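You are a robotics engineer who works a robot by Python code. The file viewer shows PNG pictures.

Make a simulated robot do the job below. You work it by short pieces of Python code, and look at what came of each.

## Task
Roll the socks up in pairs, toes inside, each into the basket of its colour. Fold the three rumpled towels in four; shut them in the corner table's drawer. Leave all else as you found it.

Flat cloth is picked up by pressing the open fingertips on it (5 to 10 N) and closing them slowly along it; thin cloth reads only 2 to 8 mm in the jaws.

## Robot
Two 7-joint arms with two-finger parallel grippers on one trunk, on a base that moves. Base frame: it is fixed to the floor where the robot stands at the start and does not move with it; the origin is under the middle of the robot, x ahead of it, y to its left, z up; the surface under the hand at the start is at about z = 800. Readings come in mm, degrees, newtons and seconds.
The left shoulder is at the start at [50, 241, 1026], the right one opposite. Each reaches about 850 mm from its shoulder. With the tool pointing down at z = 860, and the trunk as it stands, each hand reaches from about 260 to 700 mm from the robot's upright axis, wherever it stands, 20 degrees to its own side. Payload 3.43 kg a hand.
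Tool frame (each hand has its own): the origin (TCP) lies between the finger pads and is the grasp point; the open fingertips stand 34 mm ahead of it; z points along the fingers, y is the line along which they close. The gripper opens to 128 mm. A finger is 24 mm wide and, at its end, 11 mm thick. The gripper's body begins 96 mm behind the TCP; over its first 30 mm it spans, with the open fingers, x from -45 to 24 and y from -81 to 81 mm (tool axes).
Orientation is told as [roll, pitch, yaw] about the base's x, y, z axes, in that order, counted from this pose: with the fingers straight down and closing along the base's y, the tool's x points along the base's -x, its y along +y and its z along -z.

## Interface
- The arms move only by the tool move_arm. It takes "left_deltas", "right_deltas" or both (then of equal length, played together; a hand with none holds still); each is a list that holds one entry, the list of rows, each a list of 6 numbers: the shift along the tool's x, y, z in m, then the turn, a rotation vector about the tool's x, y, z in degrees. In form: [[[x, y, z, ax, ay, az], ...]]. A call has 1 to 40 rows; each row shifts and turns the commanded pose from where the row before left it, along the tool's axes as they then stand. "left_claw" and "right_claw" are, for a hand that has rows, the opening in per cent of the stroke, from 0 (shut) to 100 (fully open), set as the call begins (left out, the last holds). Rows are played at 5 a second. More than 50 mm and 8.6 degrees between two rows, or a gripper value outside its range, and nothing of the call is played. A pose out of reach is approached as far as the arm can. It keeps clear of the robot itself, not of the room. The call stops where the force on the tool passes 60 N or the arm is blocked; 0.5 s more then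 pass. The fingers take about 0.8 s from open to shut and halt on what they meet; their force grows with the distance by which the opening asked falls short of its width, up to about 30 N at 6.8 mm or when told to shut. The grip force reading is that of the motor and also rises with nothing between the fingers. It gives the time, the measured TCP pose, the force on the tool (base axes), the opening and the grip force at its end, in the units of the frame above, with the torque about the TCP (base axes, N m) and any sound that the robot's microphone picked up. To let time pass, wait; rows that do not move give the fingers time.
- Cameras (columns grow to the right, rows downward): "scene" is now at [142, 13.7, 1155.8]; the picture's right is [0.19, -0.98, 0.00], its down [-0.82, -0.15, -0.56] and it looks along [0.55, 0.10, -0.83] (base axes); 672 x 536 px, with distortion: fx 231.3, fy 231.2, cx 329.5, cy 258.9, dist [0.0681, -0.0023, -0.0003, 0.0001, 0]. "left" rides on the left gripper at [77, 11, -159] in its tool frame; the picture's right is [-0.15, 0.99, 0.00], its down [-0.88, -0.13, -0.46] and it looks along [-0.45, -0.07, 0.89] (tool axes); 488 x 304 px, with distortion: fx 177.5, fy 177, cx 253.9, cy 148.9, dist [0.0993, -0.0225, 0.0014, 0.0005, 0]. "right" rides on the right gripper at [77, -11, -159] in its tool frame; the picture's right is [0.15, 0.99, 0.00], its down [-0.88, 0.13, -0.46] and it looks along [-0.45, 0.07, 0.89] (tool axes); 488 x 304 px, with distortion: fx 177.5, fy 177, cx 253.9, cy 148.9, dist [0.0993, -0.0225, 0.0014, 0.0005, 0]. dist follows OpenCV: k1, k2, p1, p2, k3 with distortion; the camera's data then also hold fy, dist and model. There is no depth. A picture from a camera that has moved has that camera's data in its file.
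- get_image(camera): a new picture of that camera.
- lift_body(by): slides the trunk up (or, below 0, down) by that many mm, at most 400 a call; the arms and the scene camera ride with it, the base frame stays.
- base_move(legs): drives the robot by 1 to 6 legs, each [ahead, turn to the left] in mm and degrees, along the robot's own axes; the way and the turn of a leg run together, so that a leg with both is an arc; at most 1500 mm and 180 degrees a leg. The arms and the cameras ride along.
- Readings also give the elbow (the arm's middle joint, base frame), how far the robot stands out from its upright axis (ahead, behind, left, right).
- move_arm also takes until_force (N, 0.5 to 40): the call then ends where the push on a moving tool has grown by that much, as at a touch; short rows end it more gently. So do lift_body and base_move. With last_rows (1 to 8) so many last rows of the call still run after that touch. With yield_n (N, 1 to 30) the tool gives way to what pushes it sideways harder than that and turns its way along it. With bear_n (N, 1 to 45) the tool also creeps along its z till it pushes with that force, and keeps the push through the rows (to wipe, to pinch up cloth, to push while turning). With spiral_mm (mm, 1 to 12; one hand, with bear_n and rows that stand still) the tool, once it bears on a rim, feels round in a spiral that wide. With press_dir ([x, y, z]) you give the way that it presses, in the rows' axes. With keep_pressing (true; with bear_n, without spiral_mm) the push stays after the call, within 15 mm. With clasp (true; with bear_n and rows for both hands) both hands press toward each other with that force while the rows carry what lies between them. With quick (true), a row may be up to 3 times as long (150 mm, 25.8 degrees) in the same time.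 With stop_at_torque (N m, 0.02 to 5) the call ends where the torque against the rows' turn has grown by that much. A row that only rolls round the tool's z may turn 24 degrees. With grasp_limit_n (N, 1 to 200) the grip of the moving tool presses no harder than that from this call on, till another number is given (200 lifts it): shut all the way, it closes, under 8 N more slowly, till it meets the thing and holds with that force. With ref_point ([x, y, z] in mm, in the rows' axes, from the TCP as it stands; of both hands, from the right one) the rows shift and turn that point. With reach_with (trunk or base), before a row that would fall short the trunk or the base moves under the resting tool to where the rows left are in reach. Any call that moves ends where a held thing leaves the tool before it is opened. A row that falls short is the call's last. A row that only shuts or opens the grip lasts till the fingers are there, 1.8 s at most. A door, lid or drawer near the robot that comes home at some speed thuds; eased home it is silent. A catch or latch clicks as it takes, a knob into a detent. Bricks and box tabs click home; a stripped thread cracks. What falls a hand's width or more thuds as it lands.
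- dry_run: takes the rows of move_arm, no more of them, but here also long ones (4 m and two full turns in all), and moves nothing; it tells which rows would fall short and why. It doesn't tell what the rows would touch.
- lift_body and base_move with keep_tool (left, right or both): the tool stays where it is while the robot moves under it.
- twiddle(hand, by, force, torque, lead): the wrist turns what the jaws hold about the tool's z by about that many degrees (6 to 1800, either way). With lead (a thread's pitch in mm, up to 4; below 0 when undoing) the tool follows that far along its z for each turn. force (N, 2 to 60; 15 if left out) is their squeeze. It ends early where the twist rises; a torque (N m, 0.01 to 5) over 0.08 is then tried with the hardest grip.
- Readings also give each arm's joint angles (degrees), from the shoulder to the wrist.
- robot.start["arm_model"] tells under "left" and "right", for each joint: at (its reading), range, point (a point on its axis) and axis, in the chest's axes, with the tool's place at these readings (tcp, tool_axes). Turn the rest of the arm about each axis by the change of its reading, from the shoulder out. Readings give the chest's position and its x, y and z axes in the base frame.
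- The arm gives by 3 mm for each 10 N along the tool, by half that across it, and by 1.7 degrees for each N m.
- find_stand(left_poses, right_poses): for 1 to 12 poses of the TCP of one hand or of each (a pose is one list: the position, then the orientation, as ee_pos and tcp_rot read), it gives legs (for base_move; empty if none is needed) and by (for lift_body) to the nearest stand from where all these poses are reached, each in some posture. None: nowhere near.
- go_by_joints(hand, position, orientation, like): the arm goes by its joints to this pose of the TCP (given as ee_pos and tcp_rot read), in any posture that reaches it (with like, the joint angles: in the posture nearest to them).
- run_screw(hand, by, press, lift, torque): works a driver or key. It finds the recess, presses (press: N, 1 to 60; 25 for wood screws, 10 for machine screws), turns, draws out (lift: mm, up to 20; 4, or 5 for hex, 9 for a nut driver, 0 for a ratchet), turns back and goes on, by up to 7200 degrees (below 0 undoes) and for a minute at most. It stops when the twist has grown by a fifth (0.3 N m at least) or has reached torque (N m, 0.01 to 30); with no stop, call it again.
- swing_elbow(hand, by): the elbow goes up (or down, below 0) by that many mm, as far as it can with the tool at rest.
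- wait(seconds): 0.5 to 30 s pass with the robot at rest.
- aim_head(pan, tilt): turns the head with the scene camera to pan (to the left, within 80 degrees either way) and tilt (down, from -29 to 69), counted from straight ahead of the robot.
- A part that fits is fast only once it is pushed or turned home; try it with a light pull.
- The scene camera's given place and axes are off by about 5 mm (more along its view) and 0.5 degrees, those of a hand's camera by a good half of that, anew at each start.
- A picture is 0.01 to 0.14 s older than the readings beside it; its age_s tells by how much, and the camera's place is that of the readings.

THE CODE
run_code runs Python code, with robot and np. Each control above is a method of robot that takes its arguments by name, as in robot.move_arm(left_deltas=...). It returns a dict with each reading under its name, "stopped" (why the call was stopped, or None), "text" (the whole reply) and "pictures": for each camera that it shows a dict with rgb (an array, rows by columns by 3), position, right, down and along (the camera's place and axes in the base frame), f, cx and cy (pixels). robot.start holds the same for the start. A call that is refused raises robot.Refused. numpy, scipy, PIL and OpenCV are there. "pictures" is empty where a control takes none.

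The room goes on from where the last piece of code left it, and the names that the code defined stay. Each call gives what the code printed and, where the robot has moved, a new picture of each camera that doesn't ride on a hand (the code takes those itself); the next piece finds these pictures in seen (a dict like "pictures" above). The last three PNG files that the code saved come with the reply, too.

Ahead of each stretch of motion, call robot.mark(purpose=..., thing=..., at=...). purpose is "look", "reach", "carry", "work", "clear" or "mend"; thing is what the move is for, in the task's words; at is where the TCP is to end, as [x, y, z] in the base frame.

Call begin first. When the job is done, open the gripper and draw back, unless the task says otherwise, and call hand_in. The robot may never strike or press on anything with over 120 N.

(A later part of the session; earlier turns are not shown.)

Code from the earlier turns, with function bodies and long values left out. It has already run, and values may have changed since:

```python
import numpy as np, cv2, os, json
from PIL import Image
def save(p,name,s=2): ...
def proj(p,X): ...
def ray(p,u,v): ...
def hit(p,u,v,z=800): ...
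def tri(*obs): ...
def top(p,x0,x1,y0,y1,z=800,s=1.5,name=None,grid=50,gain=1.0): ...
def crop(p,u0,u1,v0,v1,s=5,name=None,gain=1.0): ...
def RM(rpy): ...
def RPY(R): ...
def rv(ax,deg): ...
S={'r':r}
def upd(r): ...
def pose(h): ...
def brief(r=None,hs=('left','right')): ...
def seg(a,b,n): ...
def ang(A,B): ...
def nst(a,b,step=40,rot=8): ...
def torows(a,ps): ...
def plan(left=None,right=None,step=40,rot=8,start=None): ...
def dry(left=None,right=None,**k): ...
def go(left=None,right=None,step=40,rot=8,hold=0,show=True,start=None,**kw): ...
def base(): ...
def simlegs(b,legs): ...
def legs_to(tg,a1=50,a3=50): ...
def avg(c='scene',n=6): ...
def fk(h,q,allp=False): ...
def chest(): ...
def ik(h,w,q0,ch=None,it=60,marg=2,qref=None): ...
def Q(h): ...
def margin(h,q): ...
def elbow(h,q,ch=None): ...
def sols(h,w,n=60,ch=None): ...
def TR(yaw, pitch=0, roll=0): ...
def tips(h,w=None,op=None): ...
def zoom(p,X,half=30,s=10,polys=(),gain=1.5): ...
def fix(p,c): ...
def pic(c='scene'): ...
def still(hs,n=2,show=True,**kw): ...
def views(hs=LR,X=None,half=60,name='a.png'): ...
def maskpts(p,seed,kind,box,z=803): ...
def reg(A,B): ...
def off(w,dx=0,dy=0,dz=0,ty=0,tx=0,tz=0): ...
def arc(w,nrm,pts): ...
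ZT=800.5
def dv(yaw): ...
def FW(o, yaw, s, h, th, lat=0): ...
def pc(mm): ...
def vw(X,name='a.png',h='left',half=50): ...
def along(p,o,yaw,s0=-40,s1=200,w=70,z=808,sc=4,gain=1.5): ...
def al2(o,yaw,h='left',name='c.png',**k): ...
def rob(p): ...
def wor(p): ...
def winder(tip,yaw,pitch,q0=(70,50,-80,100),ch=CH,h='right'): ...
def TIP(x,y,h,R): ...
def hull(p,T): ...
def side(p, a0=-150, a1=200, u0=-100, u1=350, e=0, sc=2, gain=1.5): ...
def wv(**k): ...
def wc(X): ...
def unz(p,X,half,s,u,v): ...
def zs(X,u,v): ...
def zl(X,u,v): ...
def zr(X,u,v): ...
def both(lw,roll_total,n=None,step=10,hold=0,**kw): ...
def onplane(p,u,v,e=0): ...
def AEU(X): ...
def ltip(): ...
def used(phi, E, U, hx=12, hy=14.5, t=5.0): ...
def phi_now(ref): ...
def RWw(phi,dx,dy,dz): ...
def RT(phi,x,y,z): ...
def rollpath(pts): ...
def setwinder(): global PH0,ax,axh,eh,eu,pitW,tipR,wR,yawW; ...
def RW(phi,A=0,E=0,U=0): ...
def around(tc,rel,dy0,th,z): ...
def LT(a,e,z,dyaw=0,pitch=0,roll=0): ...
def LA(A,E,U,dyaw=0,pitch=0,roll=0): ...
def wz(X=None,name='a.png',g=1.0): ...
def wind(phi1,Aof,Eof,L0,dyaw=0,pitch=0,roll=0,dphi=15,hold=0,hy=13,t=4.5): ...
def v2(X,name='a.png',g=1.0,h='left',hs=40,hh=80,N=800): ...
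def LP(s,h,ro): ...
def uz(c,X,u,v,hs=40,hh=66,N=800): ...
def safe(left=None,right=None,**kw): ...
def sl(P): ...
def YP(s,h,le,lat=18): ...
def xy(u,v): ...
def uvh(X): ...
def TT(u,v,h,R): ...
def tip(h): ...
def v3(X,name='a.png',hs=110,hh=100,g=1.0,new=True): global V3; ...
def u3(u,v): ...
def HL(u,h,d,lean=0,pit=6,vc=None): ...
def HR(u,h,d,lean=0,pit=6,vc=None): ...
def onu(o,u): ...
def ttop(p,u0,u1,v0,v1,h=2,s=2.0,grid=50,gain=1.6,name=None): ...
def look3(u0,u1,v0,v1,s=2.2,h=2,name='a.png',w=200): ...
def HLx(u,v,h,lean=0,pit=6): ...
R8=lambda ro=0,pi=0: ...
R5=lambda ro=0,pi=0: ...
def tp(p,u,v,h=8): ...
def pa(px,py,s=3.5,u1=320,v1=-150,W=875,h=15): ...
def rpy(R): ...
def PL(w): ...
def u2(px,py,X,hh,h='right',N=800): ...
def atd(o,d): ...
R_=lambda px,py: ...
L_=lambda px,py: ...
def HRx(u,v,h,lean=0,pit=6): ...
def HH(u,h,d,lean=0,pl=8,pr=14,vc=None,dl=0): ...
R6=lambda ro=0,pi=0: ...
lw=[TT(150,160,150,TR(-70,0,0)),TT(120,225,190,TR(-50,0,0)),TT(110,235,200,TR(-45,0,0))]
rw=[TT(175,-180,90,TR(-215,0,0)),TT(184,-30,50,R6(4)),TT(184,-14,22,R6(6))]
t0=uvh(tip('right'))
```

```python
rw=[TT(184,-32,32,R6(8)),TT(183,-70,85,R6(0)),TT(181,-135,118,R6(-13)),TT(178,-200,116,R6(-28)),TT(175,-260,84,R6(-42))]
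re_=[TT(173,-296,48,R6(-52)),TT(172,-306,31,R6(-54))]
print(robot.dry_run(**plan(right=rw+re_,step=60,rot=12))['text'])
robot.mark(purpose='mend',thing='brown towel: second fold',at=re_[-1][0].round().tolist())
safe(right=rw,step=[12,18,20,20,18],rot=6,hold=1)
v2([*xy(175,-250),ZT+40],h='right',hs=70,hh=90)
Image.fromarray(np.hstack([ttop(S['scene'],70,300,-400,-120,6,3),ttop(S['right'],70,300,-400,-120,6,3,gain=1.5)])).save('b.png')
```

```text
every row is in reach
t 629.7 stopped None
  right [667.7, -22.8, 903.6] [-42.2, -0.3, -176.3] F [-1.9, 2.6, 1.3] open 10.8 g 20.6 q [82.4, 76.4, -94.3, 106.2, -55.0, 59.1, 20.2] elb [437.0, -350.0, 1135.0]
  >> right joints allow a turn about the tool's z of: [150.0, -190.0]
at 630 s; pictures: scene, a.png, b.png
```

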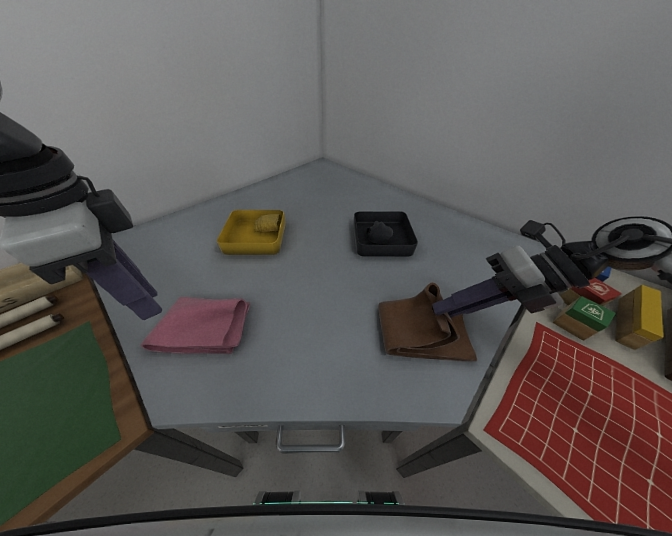

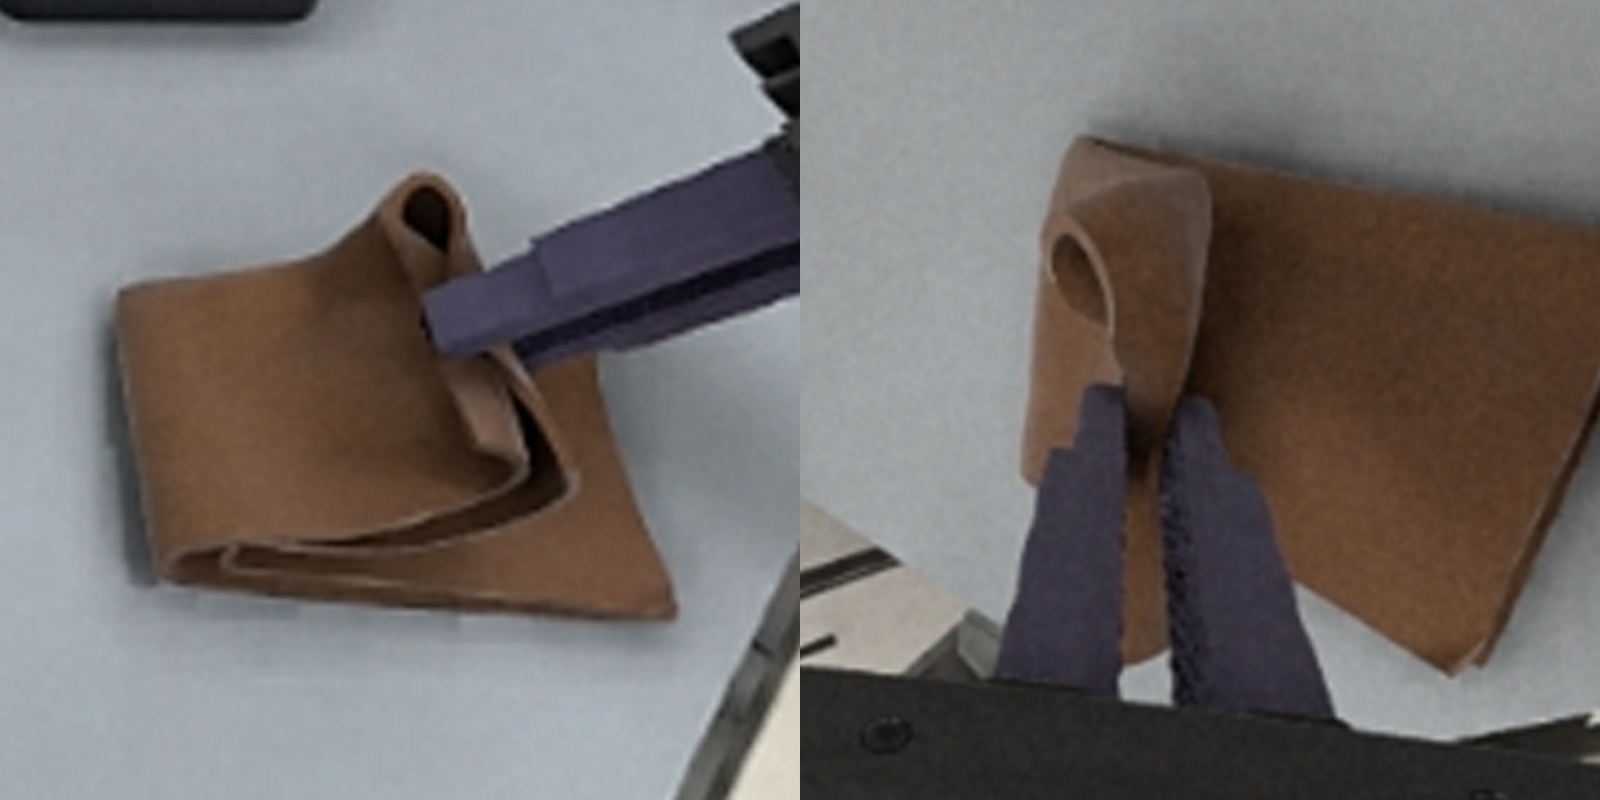

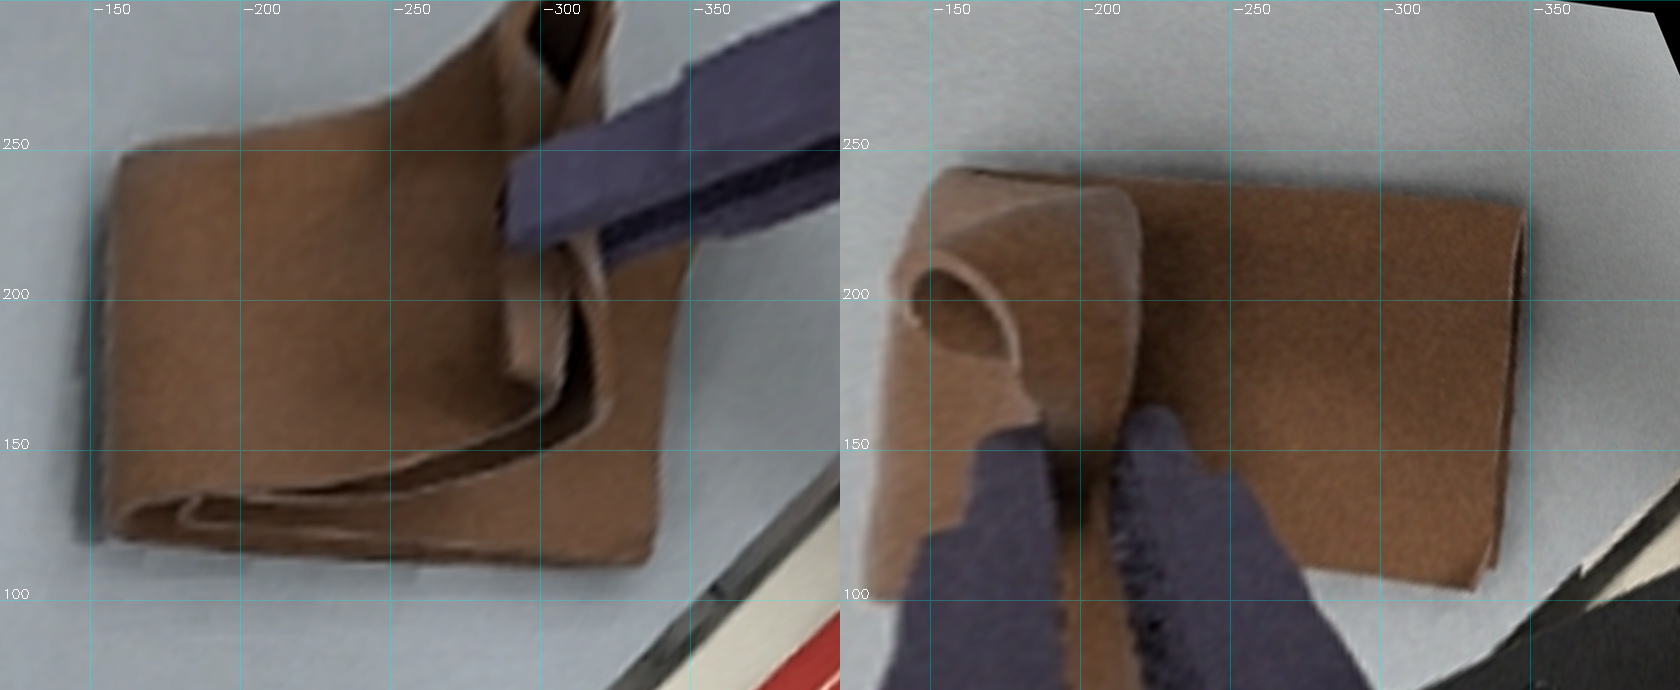

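```python
safe(right=[TT(173,-295,50,R6(-52)),TT(172,-305,31,R6(-56))],step=[14,10],rot=5,hold=1)
v2([*xy(175,-290),ZT+25],h='right',hs=50,hh=80,name='b.png')
robot.mark(purpose='clear',thing='brown towel, folded in four',at=TT(165,-385,95,R6(-35))[0].round().tolist())
go(right=[TT(172,-307,35,R6(-56))],right_claw=pc(32),grasp_limit_n=200,hold=2,show=False)
v2([*xy(175,-290),ZT+25],h='right',hs=50,hh=80)
```

```text
t 631.8 stopped None
  right [669.7, -73.9, 850.1] [-56.0, 0.0, -176.8] F [-2.9, 2.5, 1.6] open 11.2 g 20.6 q [67.9, 77.6, -94.6, 90.3, -31.3, 60.5, -13.1] elb [425.0, -354.0, 1115.0]
  >> right joints allow a turn about the tool's z of: [190.0, -160.0]
at 633 s; pictures: scene, b.png, a.png
```

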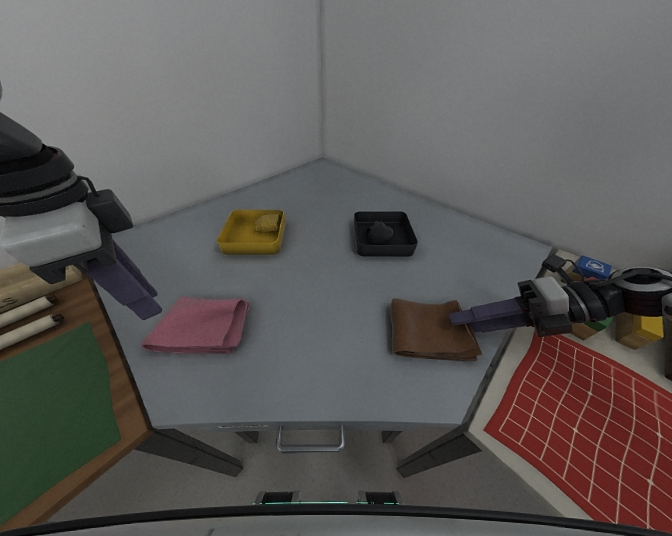

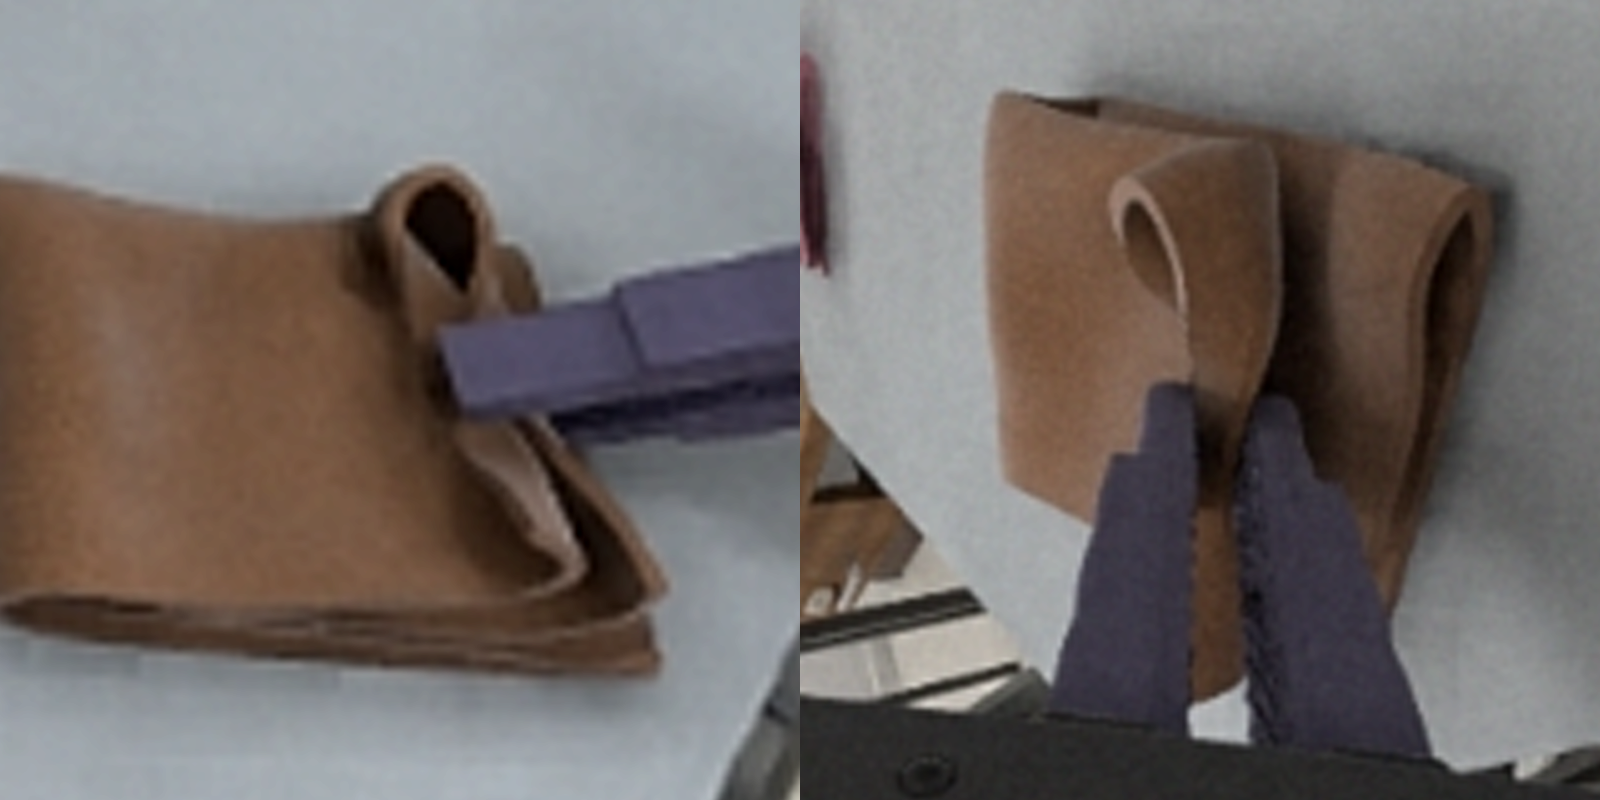

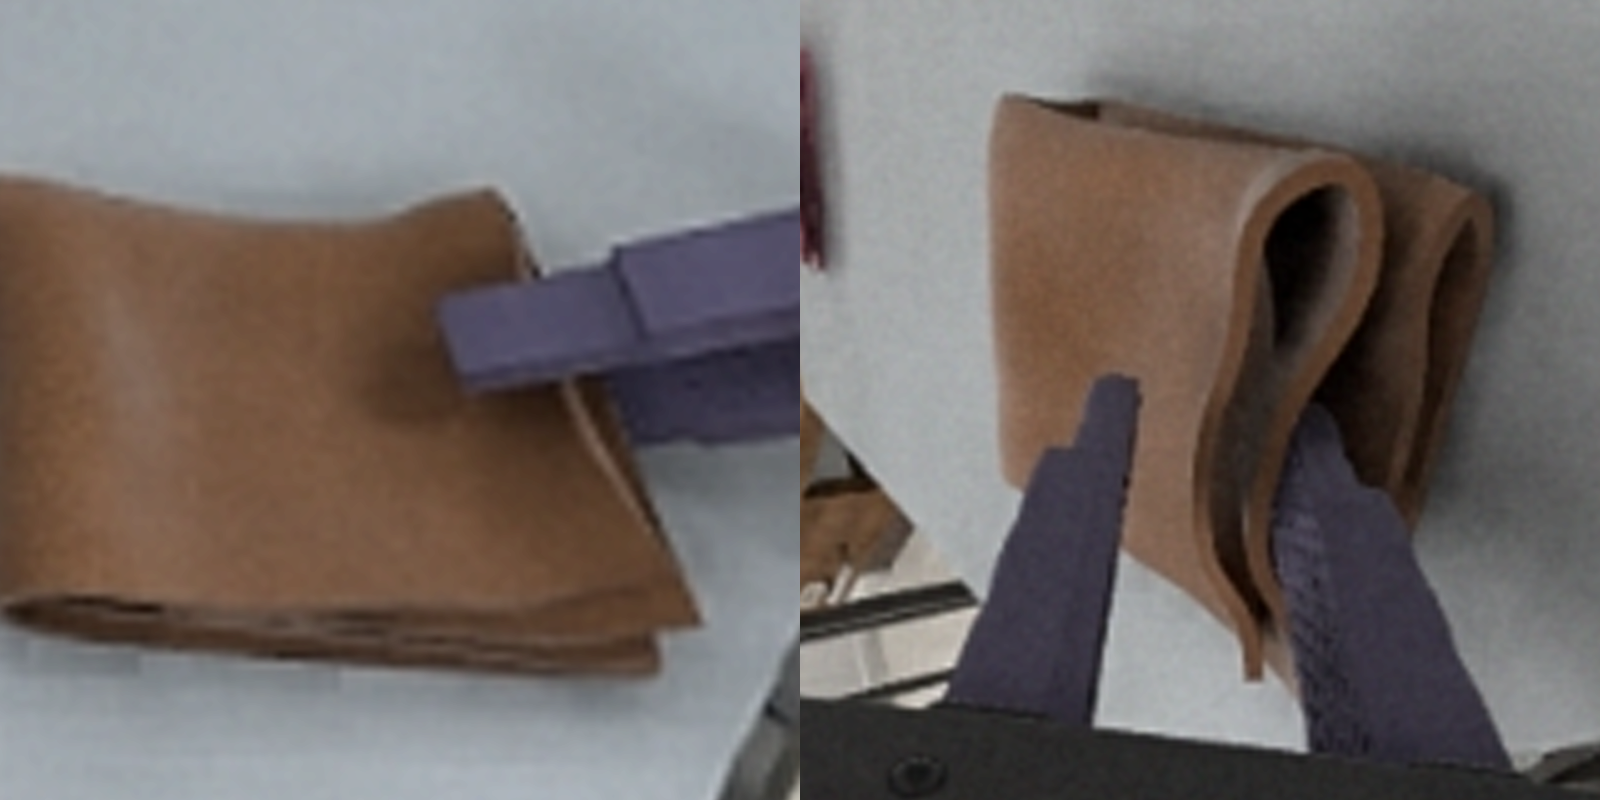

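```python
safe(right=[TT(171,-330,38,R6(-56)),TT(169,-355,48,R6(-52)),TT(150,-365,130,R6(-20))],step=[9,12,25],rot=8)
for cc in('scene','right'): S[cc]=avg(cc,4)
Image.fromarray(np.hstack([ttop(S['scene'],70,300,-400,-120,12,3),ttop(S['right'],70,300,-400,-120,12,3,gain=1.5)])).save('b.png')
```

```text
t 635.2 stopped None
  right [656.0, -121.1, 962.5] [-20.2, 0.1, -176.7] F [-0.7, -0.4, -0.1] open 32.2 g 0.1 q [88.6, 82.3, -81.9, 110.0, -71.0, 85.2, 33.1] elb [408.0, -362.0, 1150.0]
  >> right joints allow a turn about the tool's z of: [140.0, -200.0]
at 635 s; pictures: scene, b.png
```

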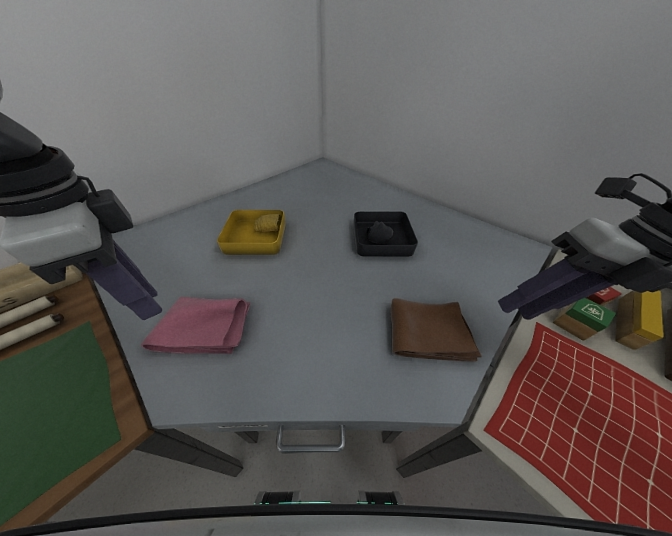

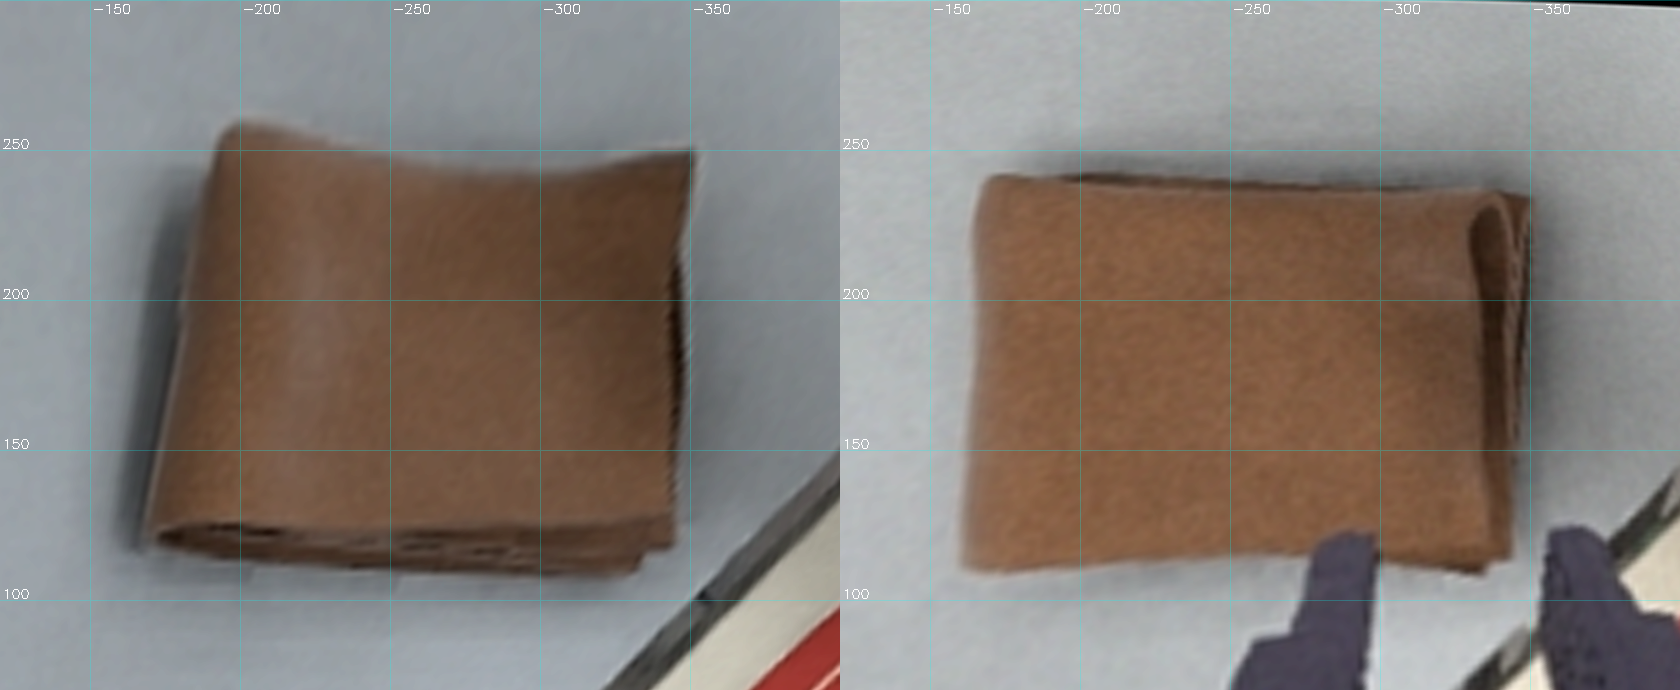

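```python
robot.mark(purpose='look',thing='blue towel',at=list(pose('right')[0].round()))
upd(robot.aim_head(pan=-78,tilt=38))
p=avg('scene',6); S['scene']=p; S['p']=p
save(p,'a.png',2); print(p['position'],p['along'])
```

```text
[ 319.    88.1 1305.1] [ 0.2747 -0.7397 -0.6144]
at 637 s; pictures: scene, a.png
```

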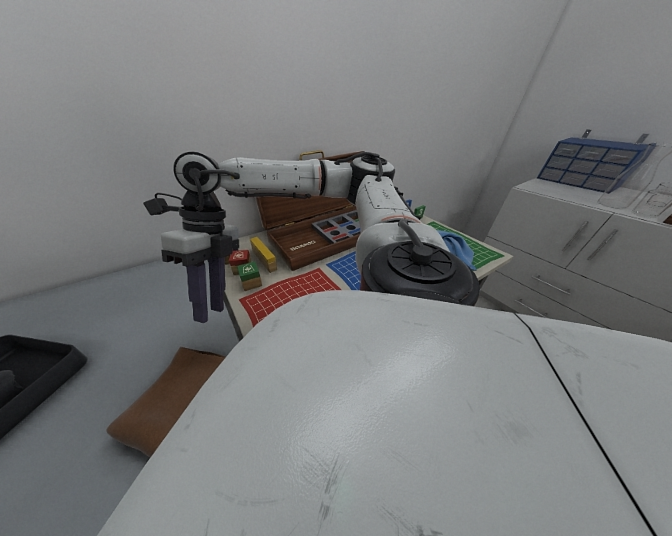

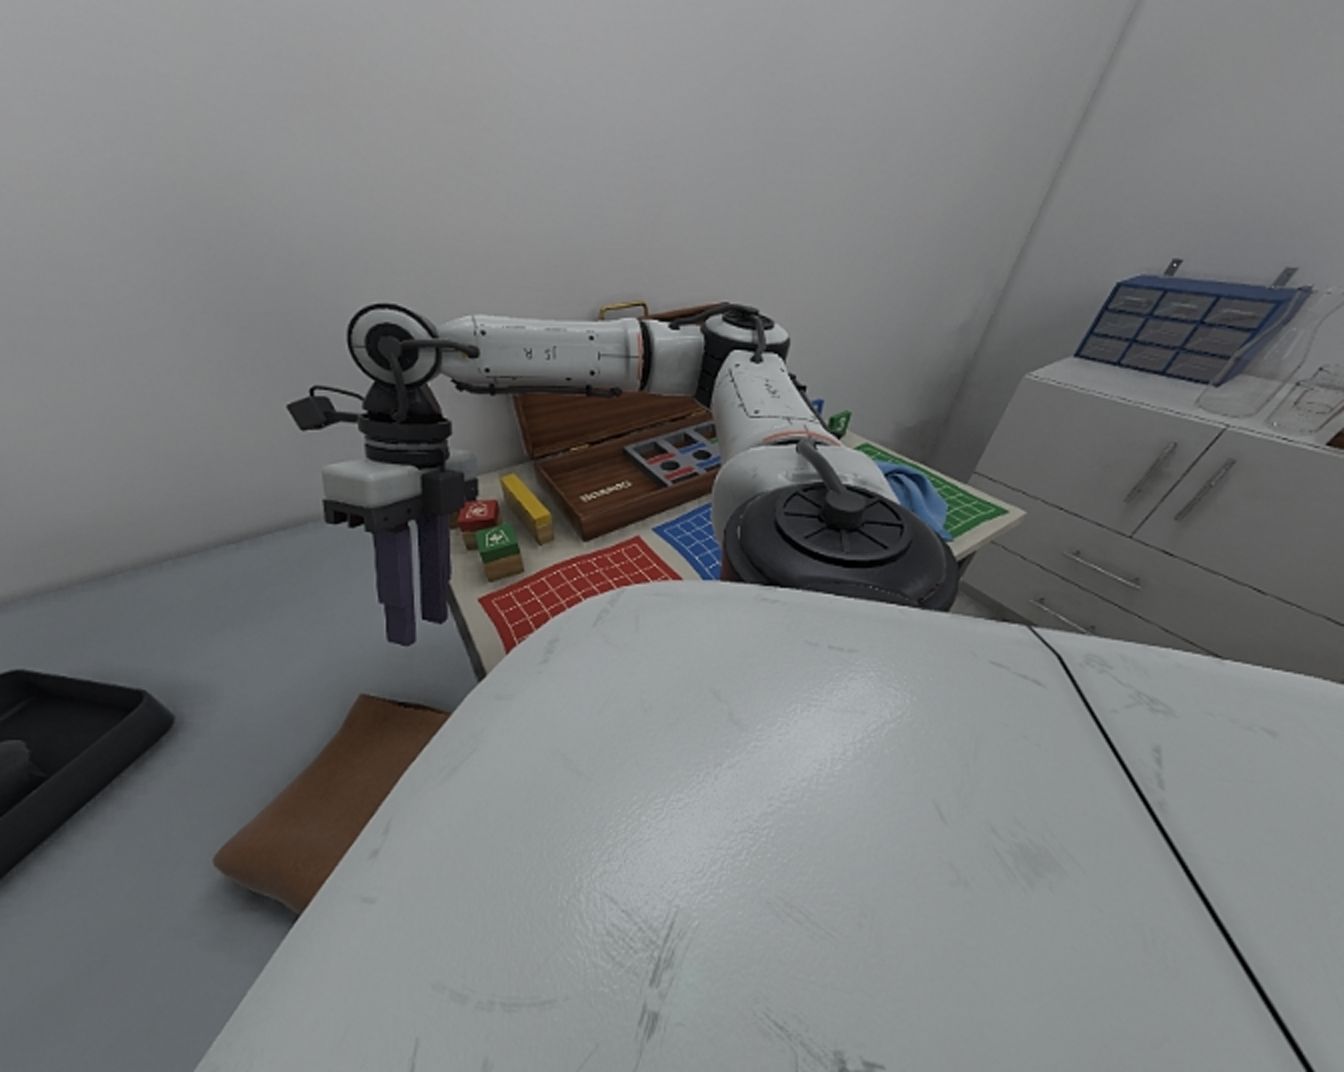

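```python
for nm,uv,z in [('table corner',(512.5,257),800),('towel near',(474,270),805),('towel far',(445,232),815),('mat c',(503,256),801),('cab foot1',(481,292),0),('cab foot2',(503,308),0),('tile',(420,216),800),('case FL',(292,270),800),('case BL',(270,240),800)]:
    print(nm,hit(p,*uv,z).round())
crop(p,400,540,190,310,8,'a.png',1.6)
print(robot.start['text'][:1500] if 'text' in robot.start else '')
```

```text
table corner [ -49. -761.  800.]
towel near [  80. -631.  805.]
towel far [ 165. -838.  815.]
mat c [ -21. -755.  801.]
cab foot1 [ -324. -1520.     0.]
cab foot2 [ -441. -1399.     0.]
tile [ 264. -982.  800.]
case FL [ 642. -428.  800.]
case BL [ 810. -563.  800.]
time_s: 0.0
left_ee_pos: [401.0, 347.0, 935.7]
left_tcp_rot: [-0.1, -0.1, 0.0]
left_contact_force: [0.0, 0.0, 0.0]
left_moment: [0.0, 0.0, 0.0]
left_opening: 128.0
left_grip_force: 0.0
left_joint angles: [-20.7, 126.6, 27.7, 107.2, 123.3, -82.4, 30.5]
left_elbow: [135.0, 485.0, 1200.0]
right_ee_pos: [440.0, -2.7, 843.1]
right_tcp_rot: [0.1, 0.0, 0.0]
right_contact_force: [0.0, 0.0, 0.0]
right_moment: [0.0, 0.0, 0.0]
right_opening: 128.0
right_grip_force: 0.0
right_joint angles: [102.5, 12.7, -96.0, 90.0, -77.8, 86.8, -103.6]
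right_elbow: [350.0, -290.0, 1091.0]
trunk travel left (down, up): [-198.0, 203.0]
robot x, y, heading: [-1.4, 5.5, -0.2]
stands out: [480.0, 280.0, 560.0, 350.0]
chest position: [-0.0, -0.0, 1026.4]
chest axes: [[1.0, 0.0, 0.0], [0.0, 1.0, 0.0], [0.0, 0.0, 1.0]]
head pan, tilt: [10.7, 56.1]
at 637 s; pictures: a.png
```

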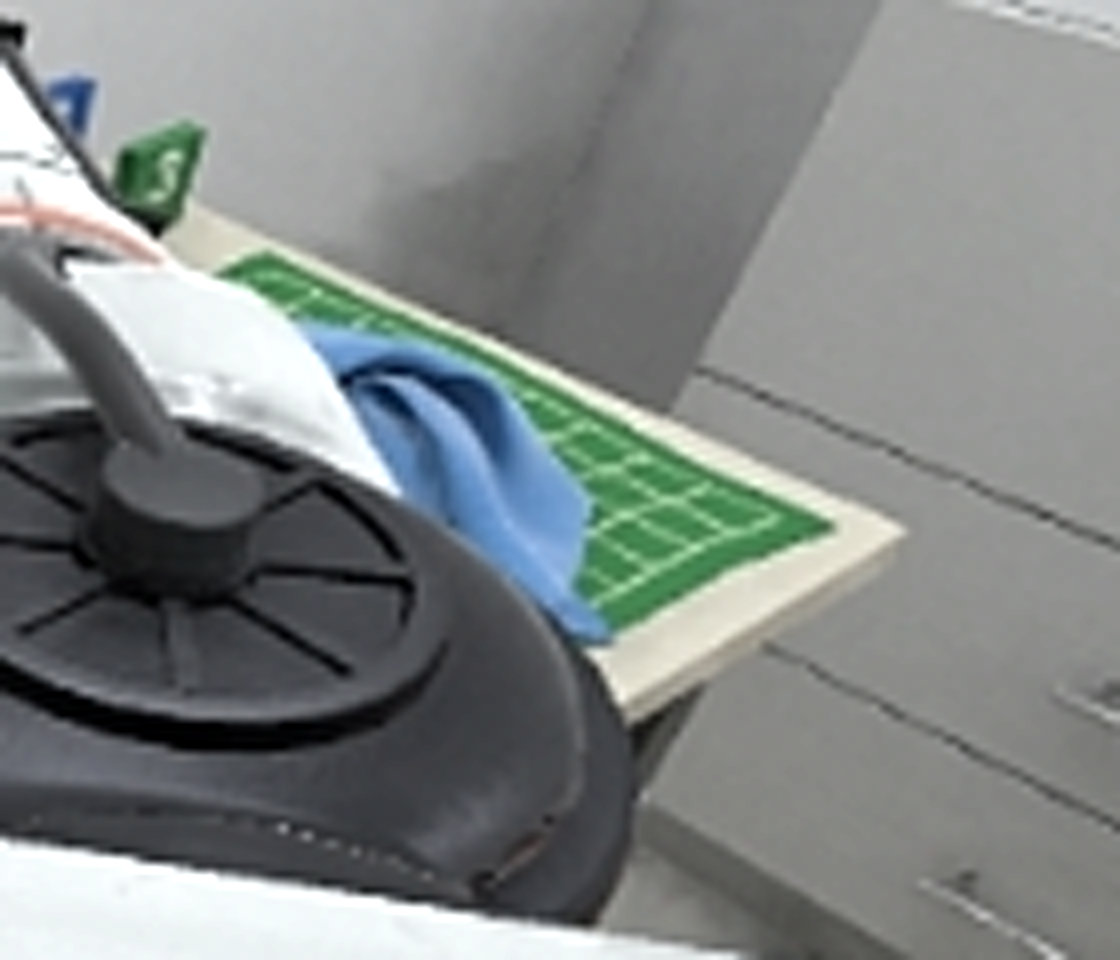

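```python
B0=base().copy(); print(B0)
legs=[[-300,0],[0,-67],[225,0]]; print(simlegs(B0,legs))
robot.mark(purpose='reach',thing='blue towel',at=[85,-640,835])
upd(robot.base_move(legs=legs)); brief(); print(base())
upd(robot.aim_head(pan=-22,tilt=42))
p=avg('scene',10); S['scene']=p; S['p']=p
Image.fromarray(np.hstack([zoom(p,[170,-700,810],50,9,gain=1.6),top(p,-20,380,-900,-500,z=805,s=2.25,gain=1.6)])).save('a.png')
```

```text
[218.5 159.9   8.4]
[ 38.94546728 -75.97383796 -58.6       ]
t 643.3 stopped None
  left [442.7, -262.3, 1033.2] [-0.2, 0.2, -114.5] F [-0.5, 0.2, 0.9] open 26.0 g 0.1 q [138.6, 61.1, -121.7, 122.3, 114.9, -89.3, 1.1] elb [556.0, 17.0, 1266.0]
  right [-75.2, -591.5, 961.5] [-20.3, 0.0, 114.4] F [0.4, 0.7, 0.4] open 32.2 g 0.1 q [88.4, 82.2, -81.8, 110.0, -70.9, 85.1, 32.7] elb [-389.0, -444.0, 1150.0]
[ 33.8 -80.7 -60.9]
at 645 s; pictures: scene, a.png
```

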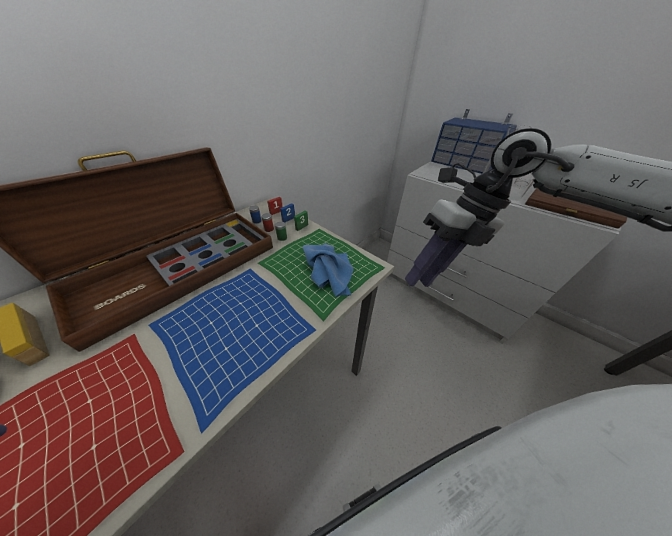

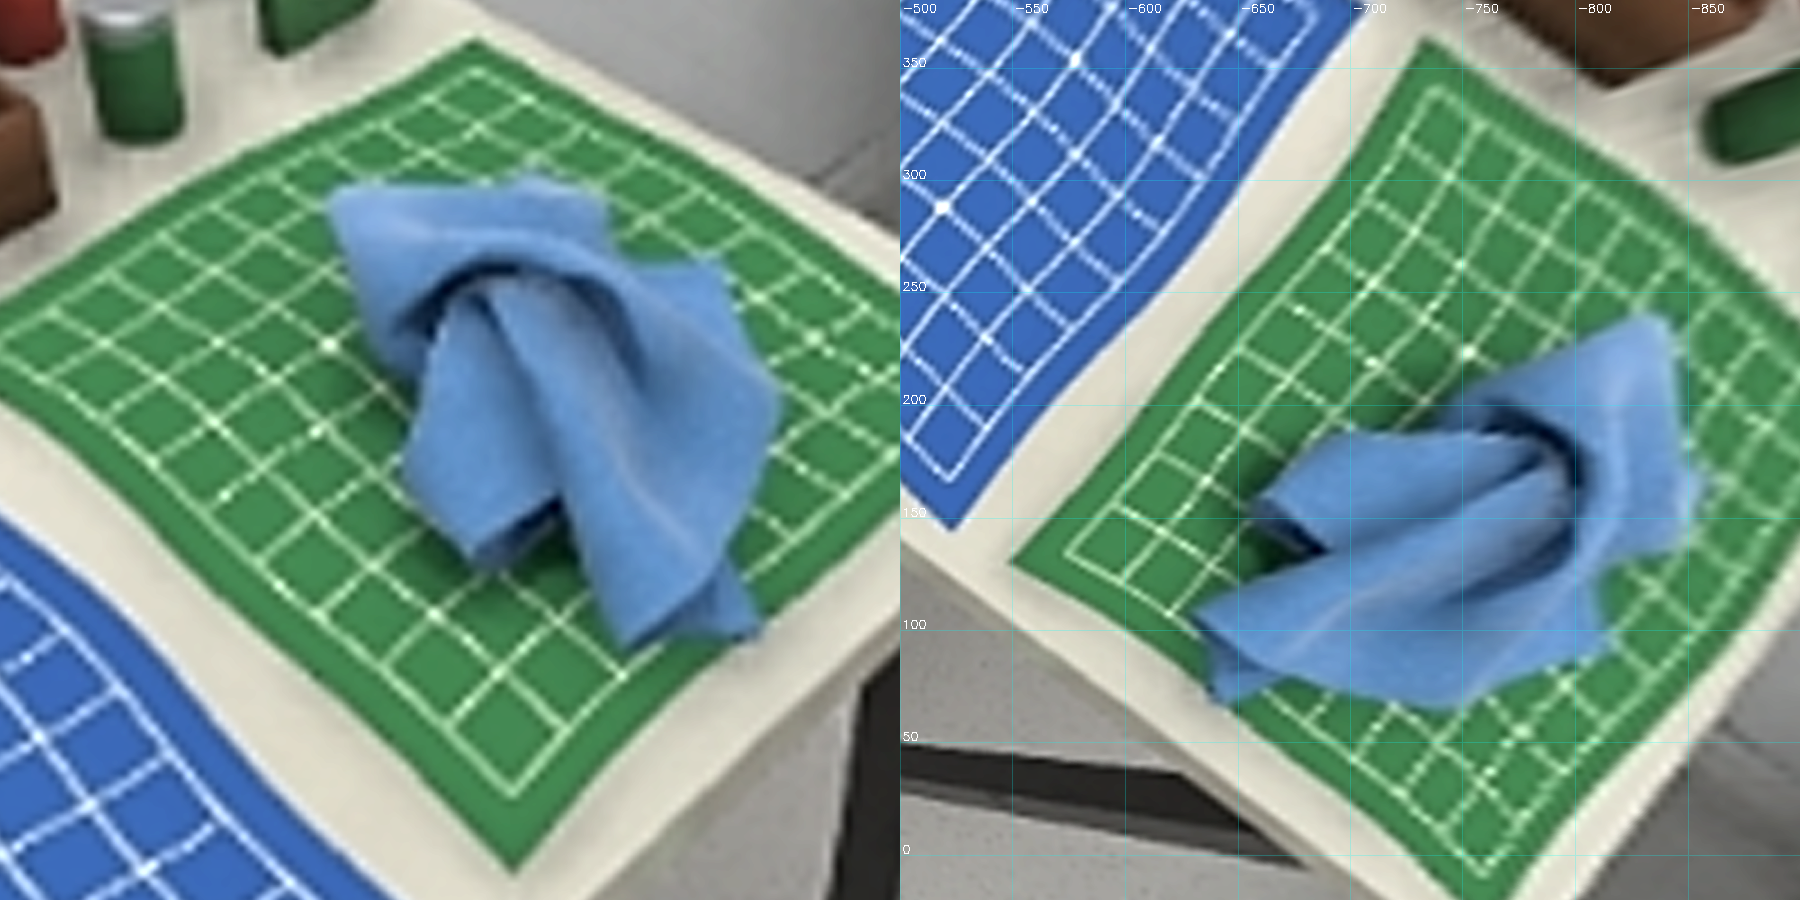

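```python
Rb=TR(72,0,0)
robot.mark(purpose='reach',thing='blue towel, free corner',at=[78,-646,840])
safe(right=[TIP(72,-640,105,Rb)],step=25,rot=8,right_claw=pc(38),grasp_limit_n=24)
q=avg('right',6); S['right']=q; qB=q
Image.fromarray(np.hstack([top(q,20,280,-880,-580,z=805,s=3,gain=1.5,grid=25),cv2.resize(zoom(q,[90,-660,810],45,9),(780,780))])).save('a.png')
```

```text
t 646.8 stopped None
  right [71.7, -639.4, 939.7] [0.5, 0.0, 71.9] F [-0.1, -0.1, 0.5] open 38.1 g 0.1 q [91.6, 43.5, -87.6, 90.2, -88.8, 94.0, 93.9] elb [-212.0, -547.0, 1157.0]
  >> right joints allow a turn about the tool's z of: [80.0, -260.0]
at 647 s; pictures: scene, a.png
```

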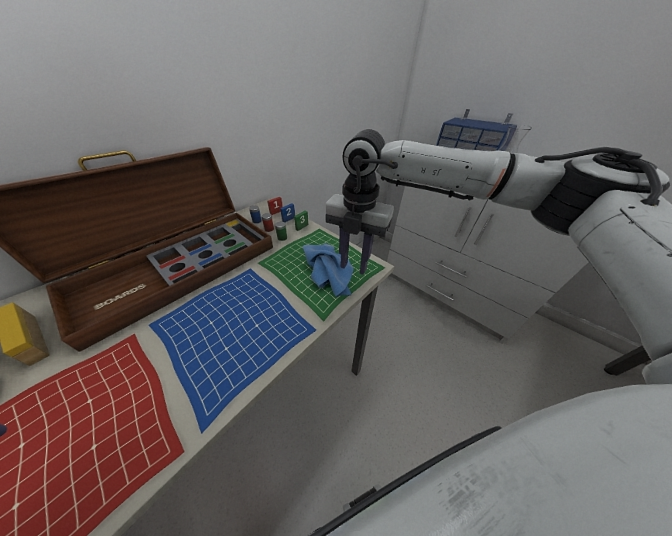

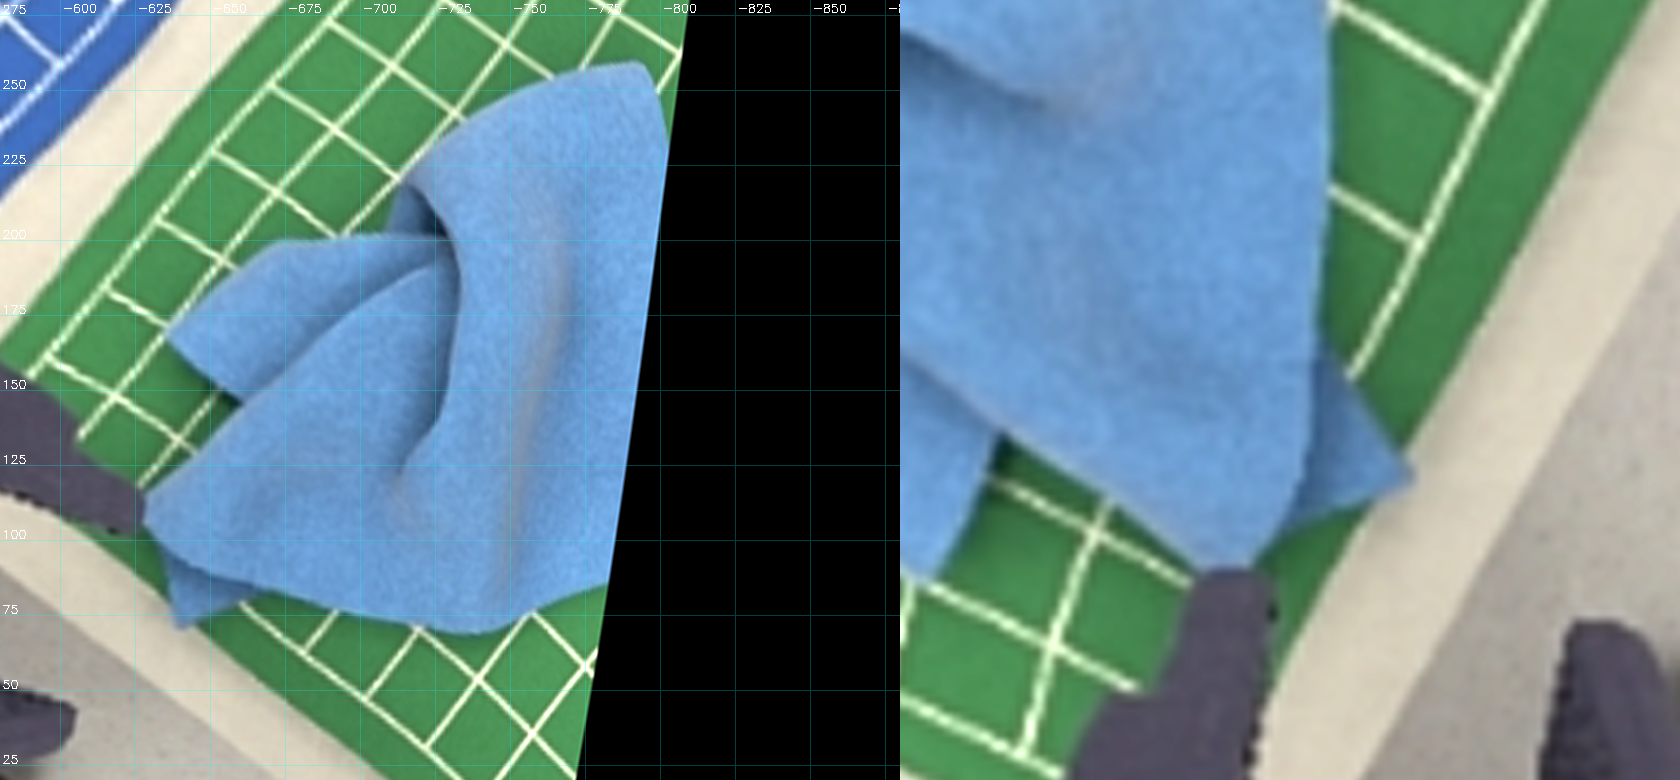

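```python
N=np.array([71,-640.]); ein=np.array([np.cos(np.radians(-25)),np.sin(np.radians(-25))])
Rb=TR(65,0,0)
safe(right=[TIP(*(N-9*ein),40,Rb),TIP(*(N-9*ein),11,Rb)],step=[25,12],right_claw=pc(32),hold=1)
v2([*N,ZT+10],h='right',hs=22,hh=55)
```

```text
t 648.5 stopped None
  right [63.8, -636.8, 845.2] [-0.5, -0.1, 65.3] F [-0.7, 0.1, 1.8] open 32.2 g 0.1 q [83.3, 45.2, -92.6, 91.5, -94.9, 82.3, 100.4] elb [-221.0, -544.0, 1121.0]
  >> right joints allow a turn about the tool's z of: [70.0, -270.0]
at 649 s; pictures: scene, a.png
```

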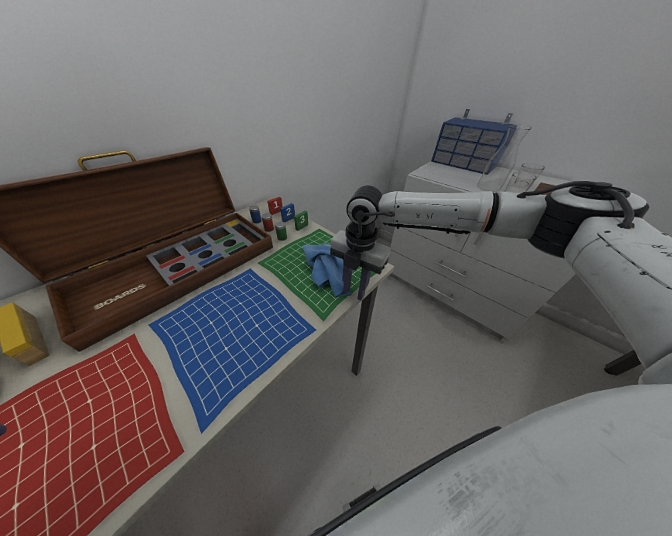

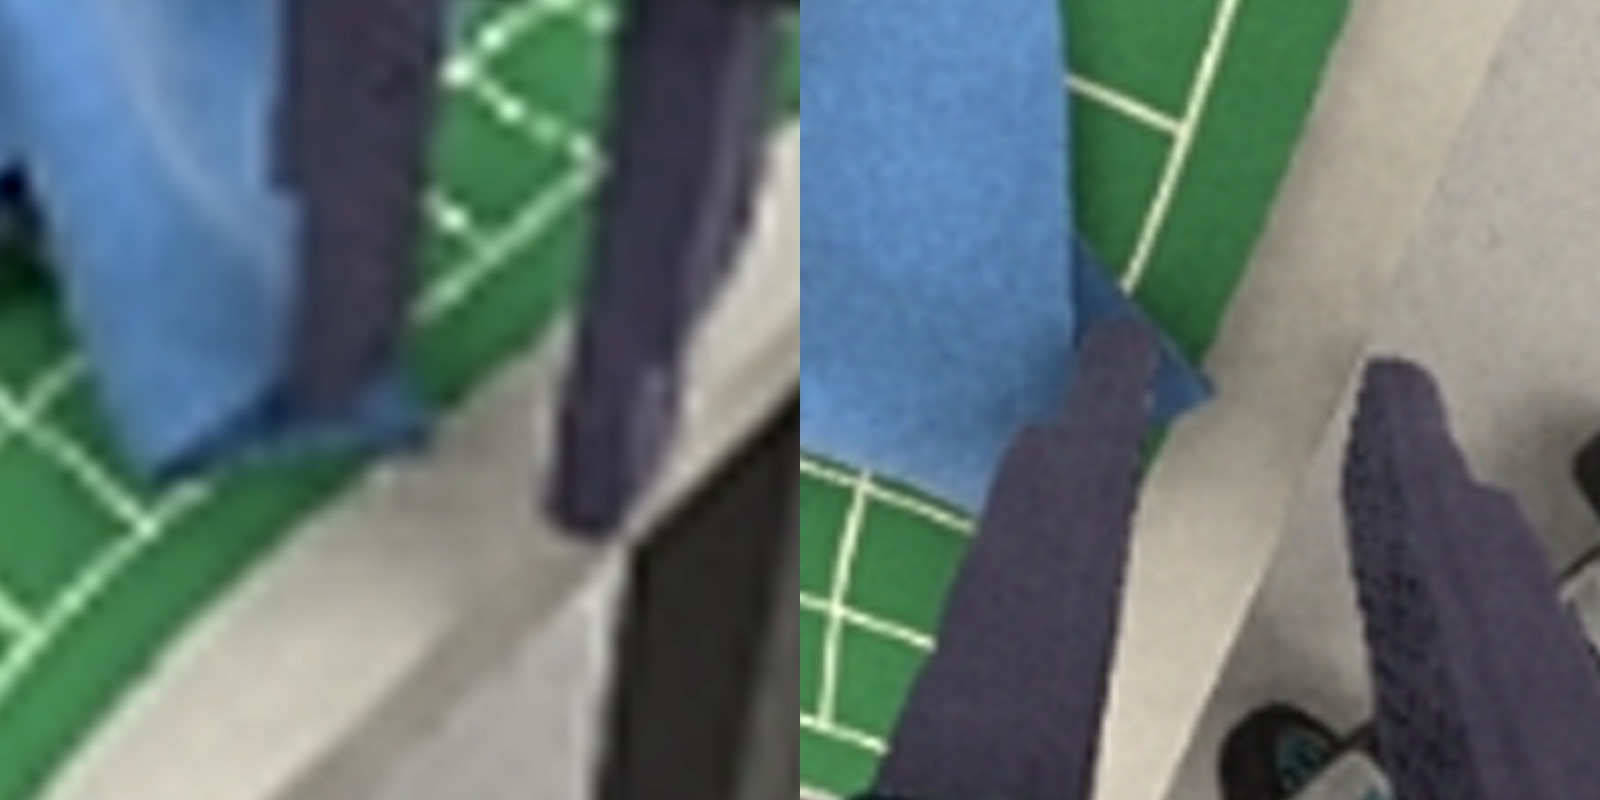

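```python
go(right=[TIP(*(N-7*ein),8,Rb),TIP(*(N+8*ein),8,Rb)],step=8,show=False)
still(['right'],4,bear_n=6)
print(tip('right')-[0,0,ZT])
v2([*N,ZT+10],h='right',hs=22,hh=55)
```

```text
t 650.5 stopped None
  right [78.8, -643.4, 837.3] [-0.2, 0.2, 64.8] F [-0.9, 1.2, 5.7] open 31.9 g 0.0 q [82.6, 41.7, -92.7, 87.3, -95.4, 81.9, 100.3] elb [-203.0, -547.0, 1116.0]
  >> right joints allow a turn about the tool's z of: [70.0, -270.0]
[  78.85685473 -643.55791856    2.80041428]
at 651 s; pictures: scene, a.png
```

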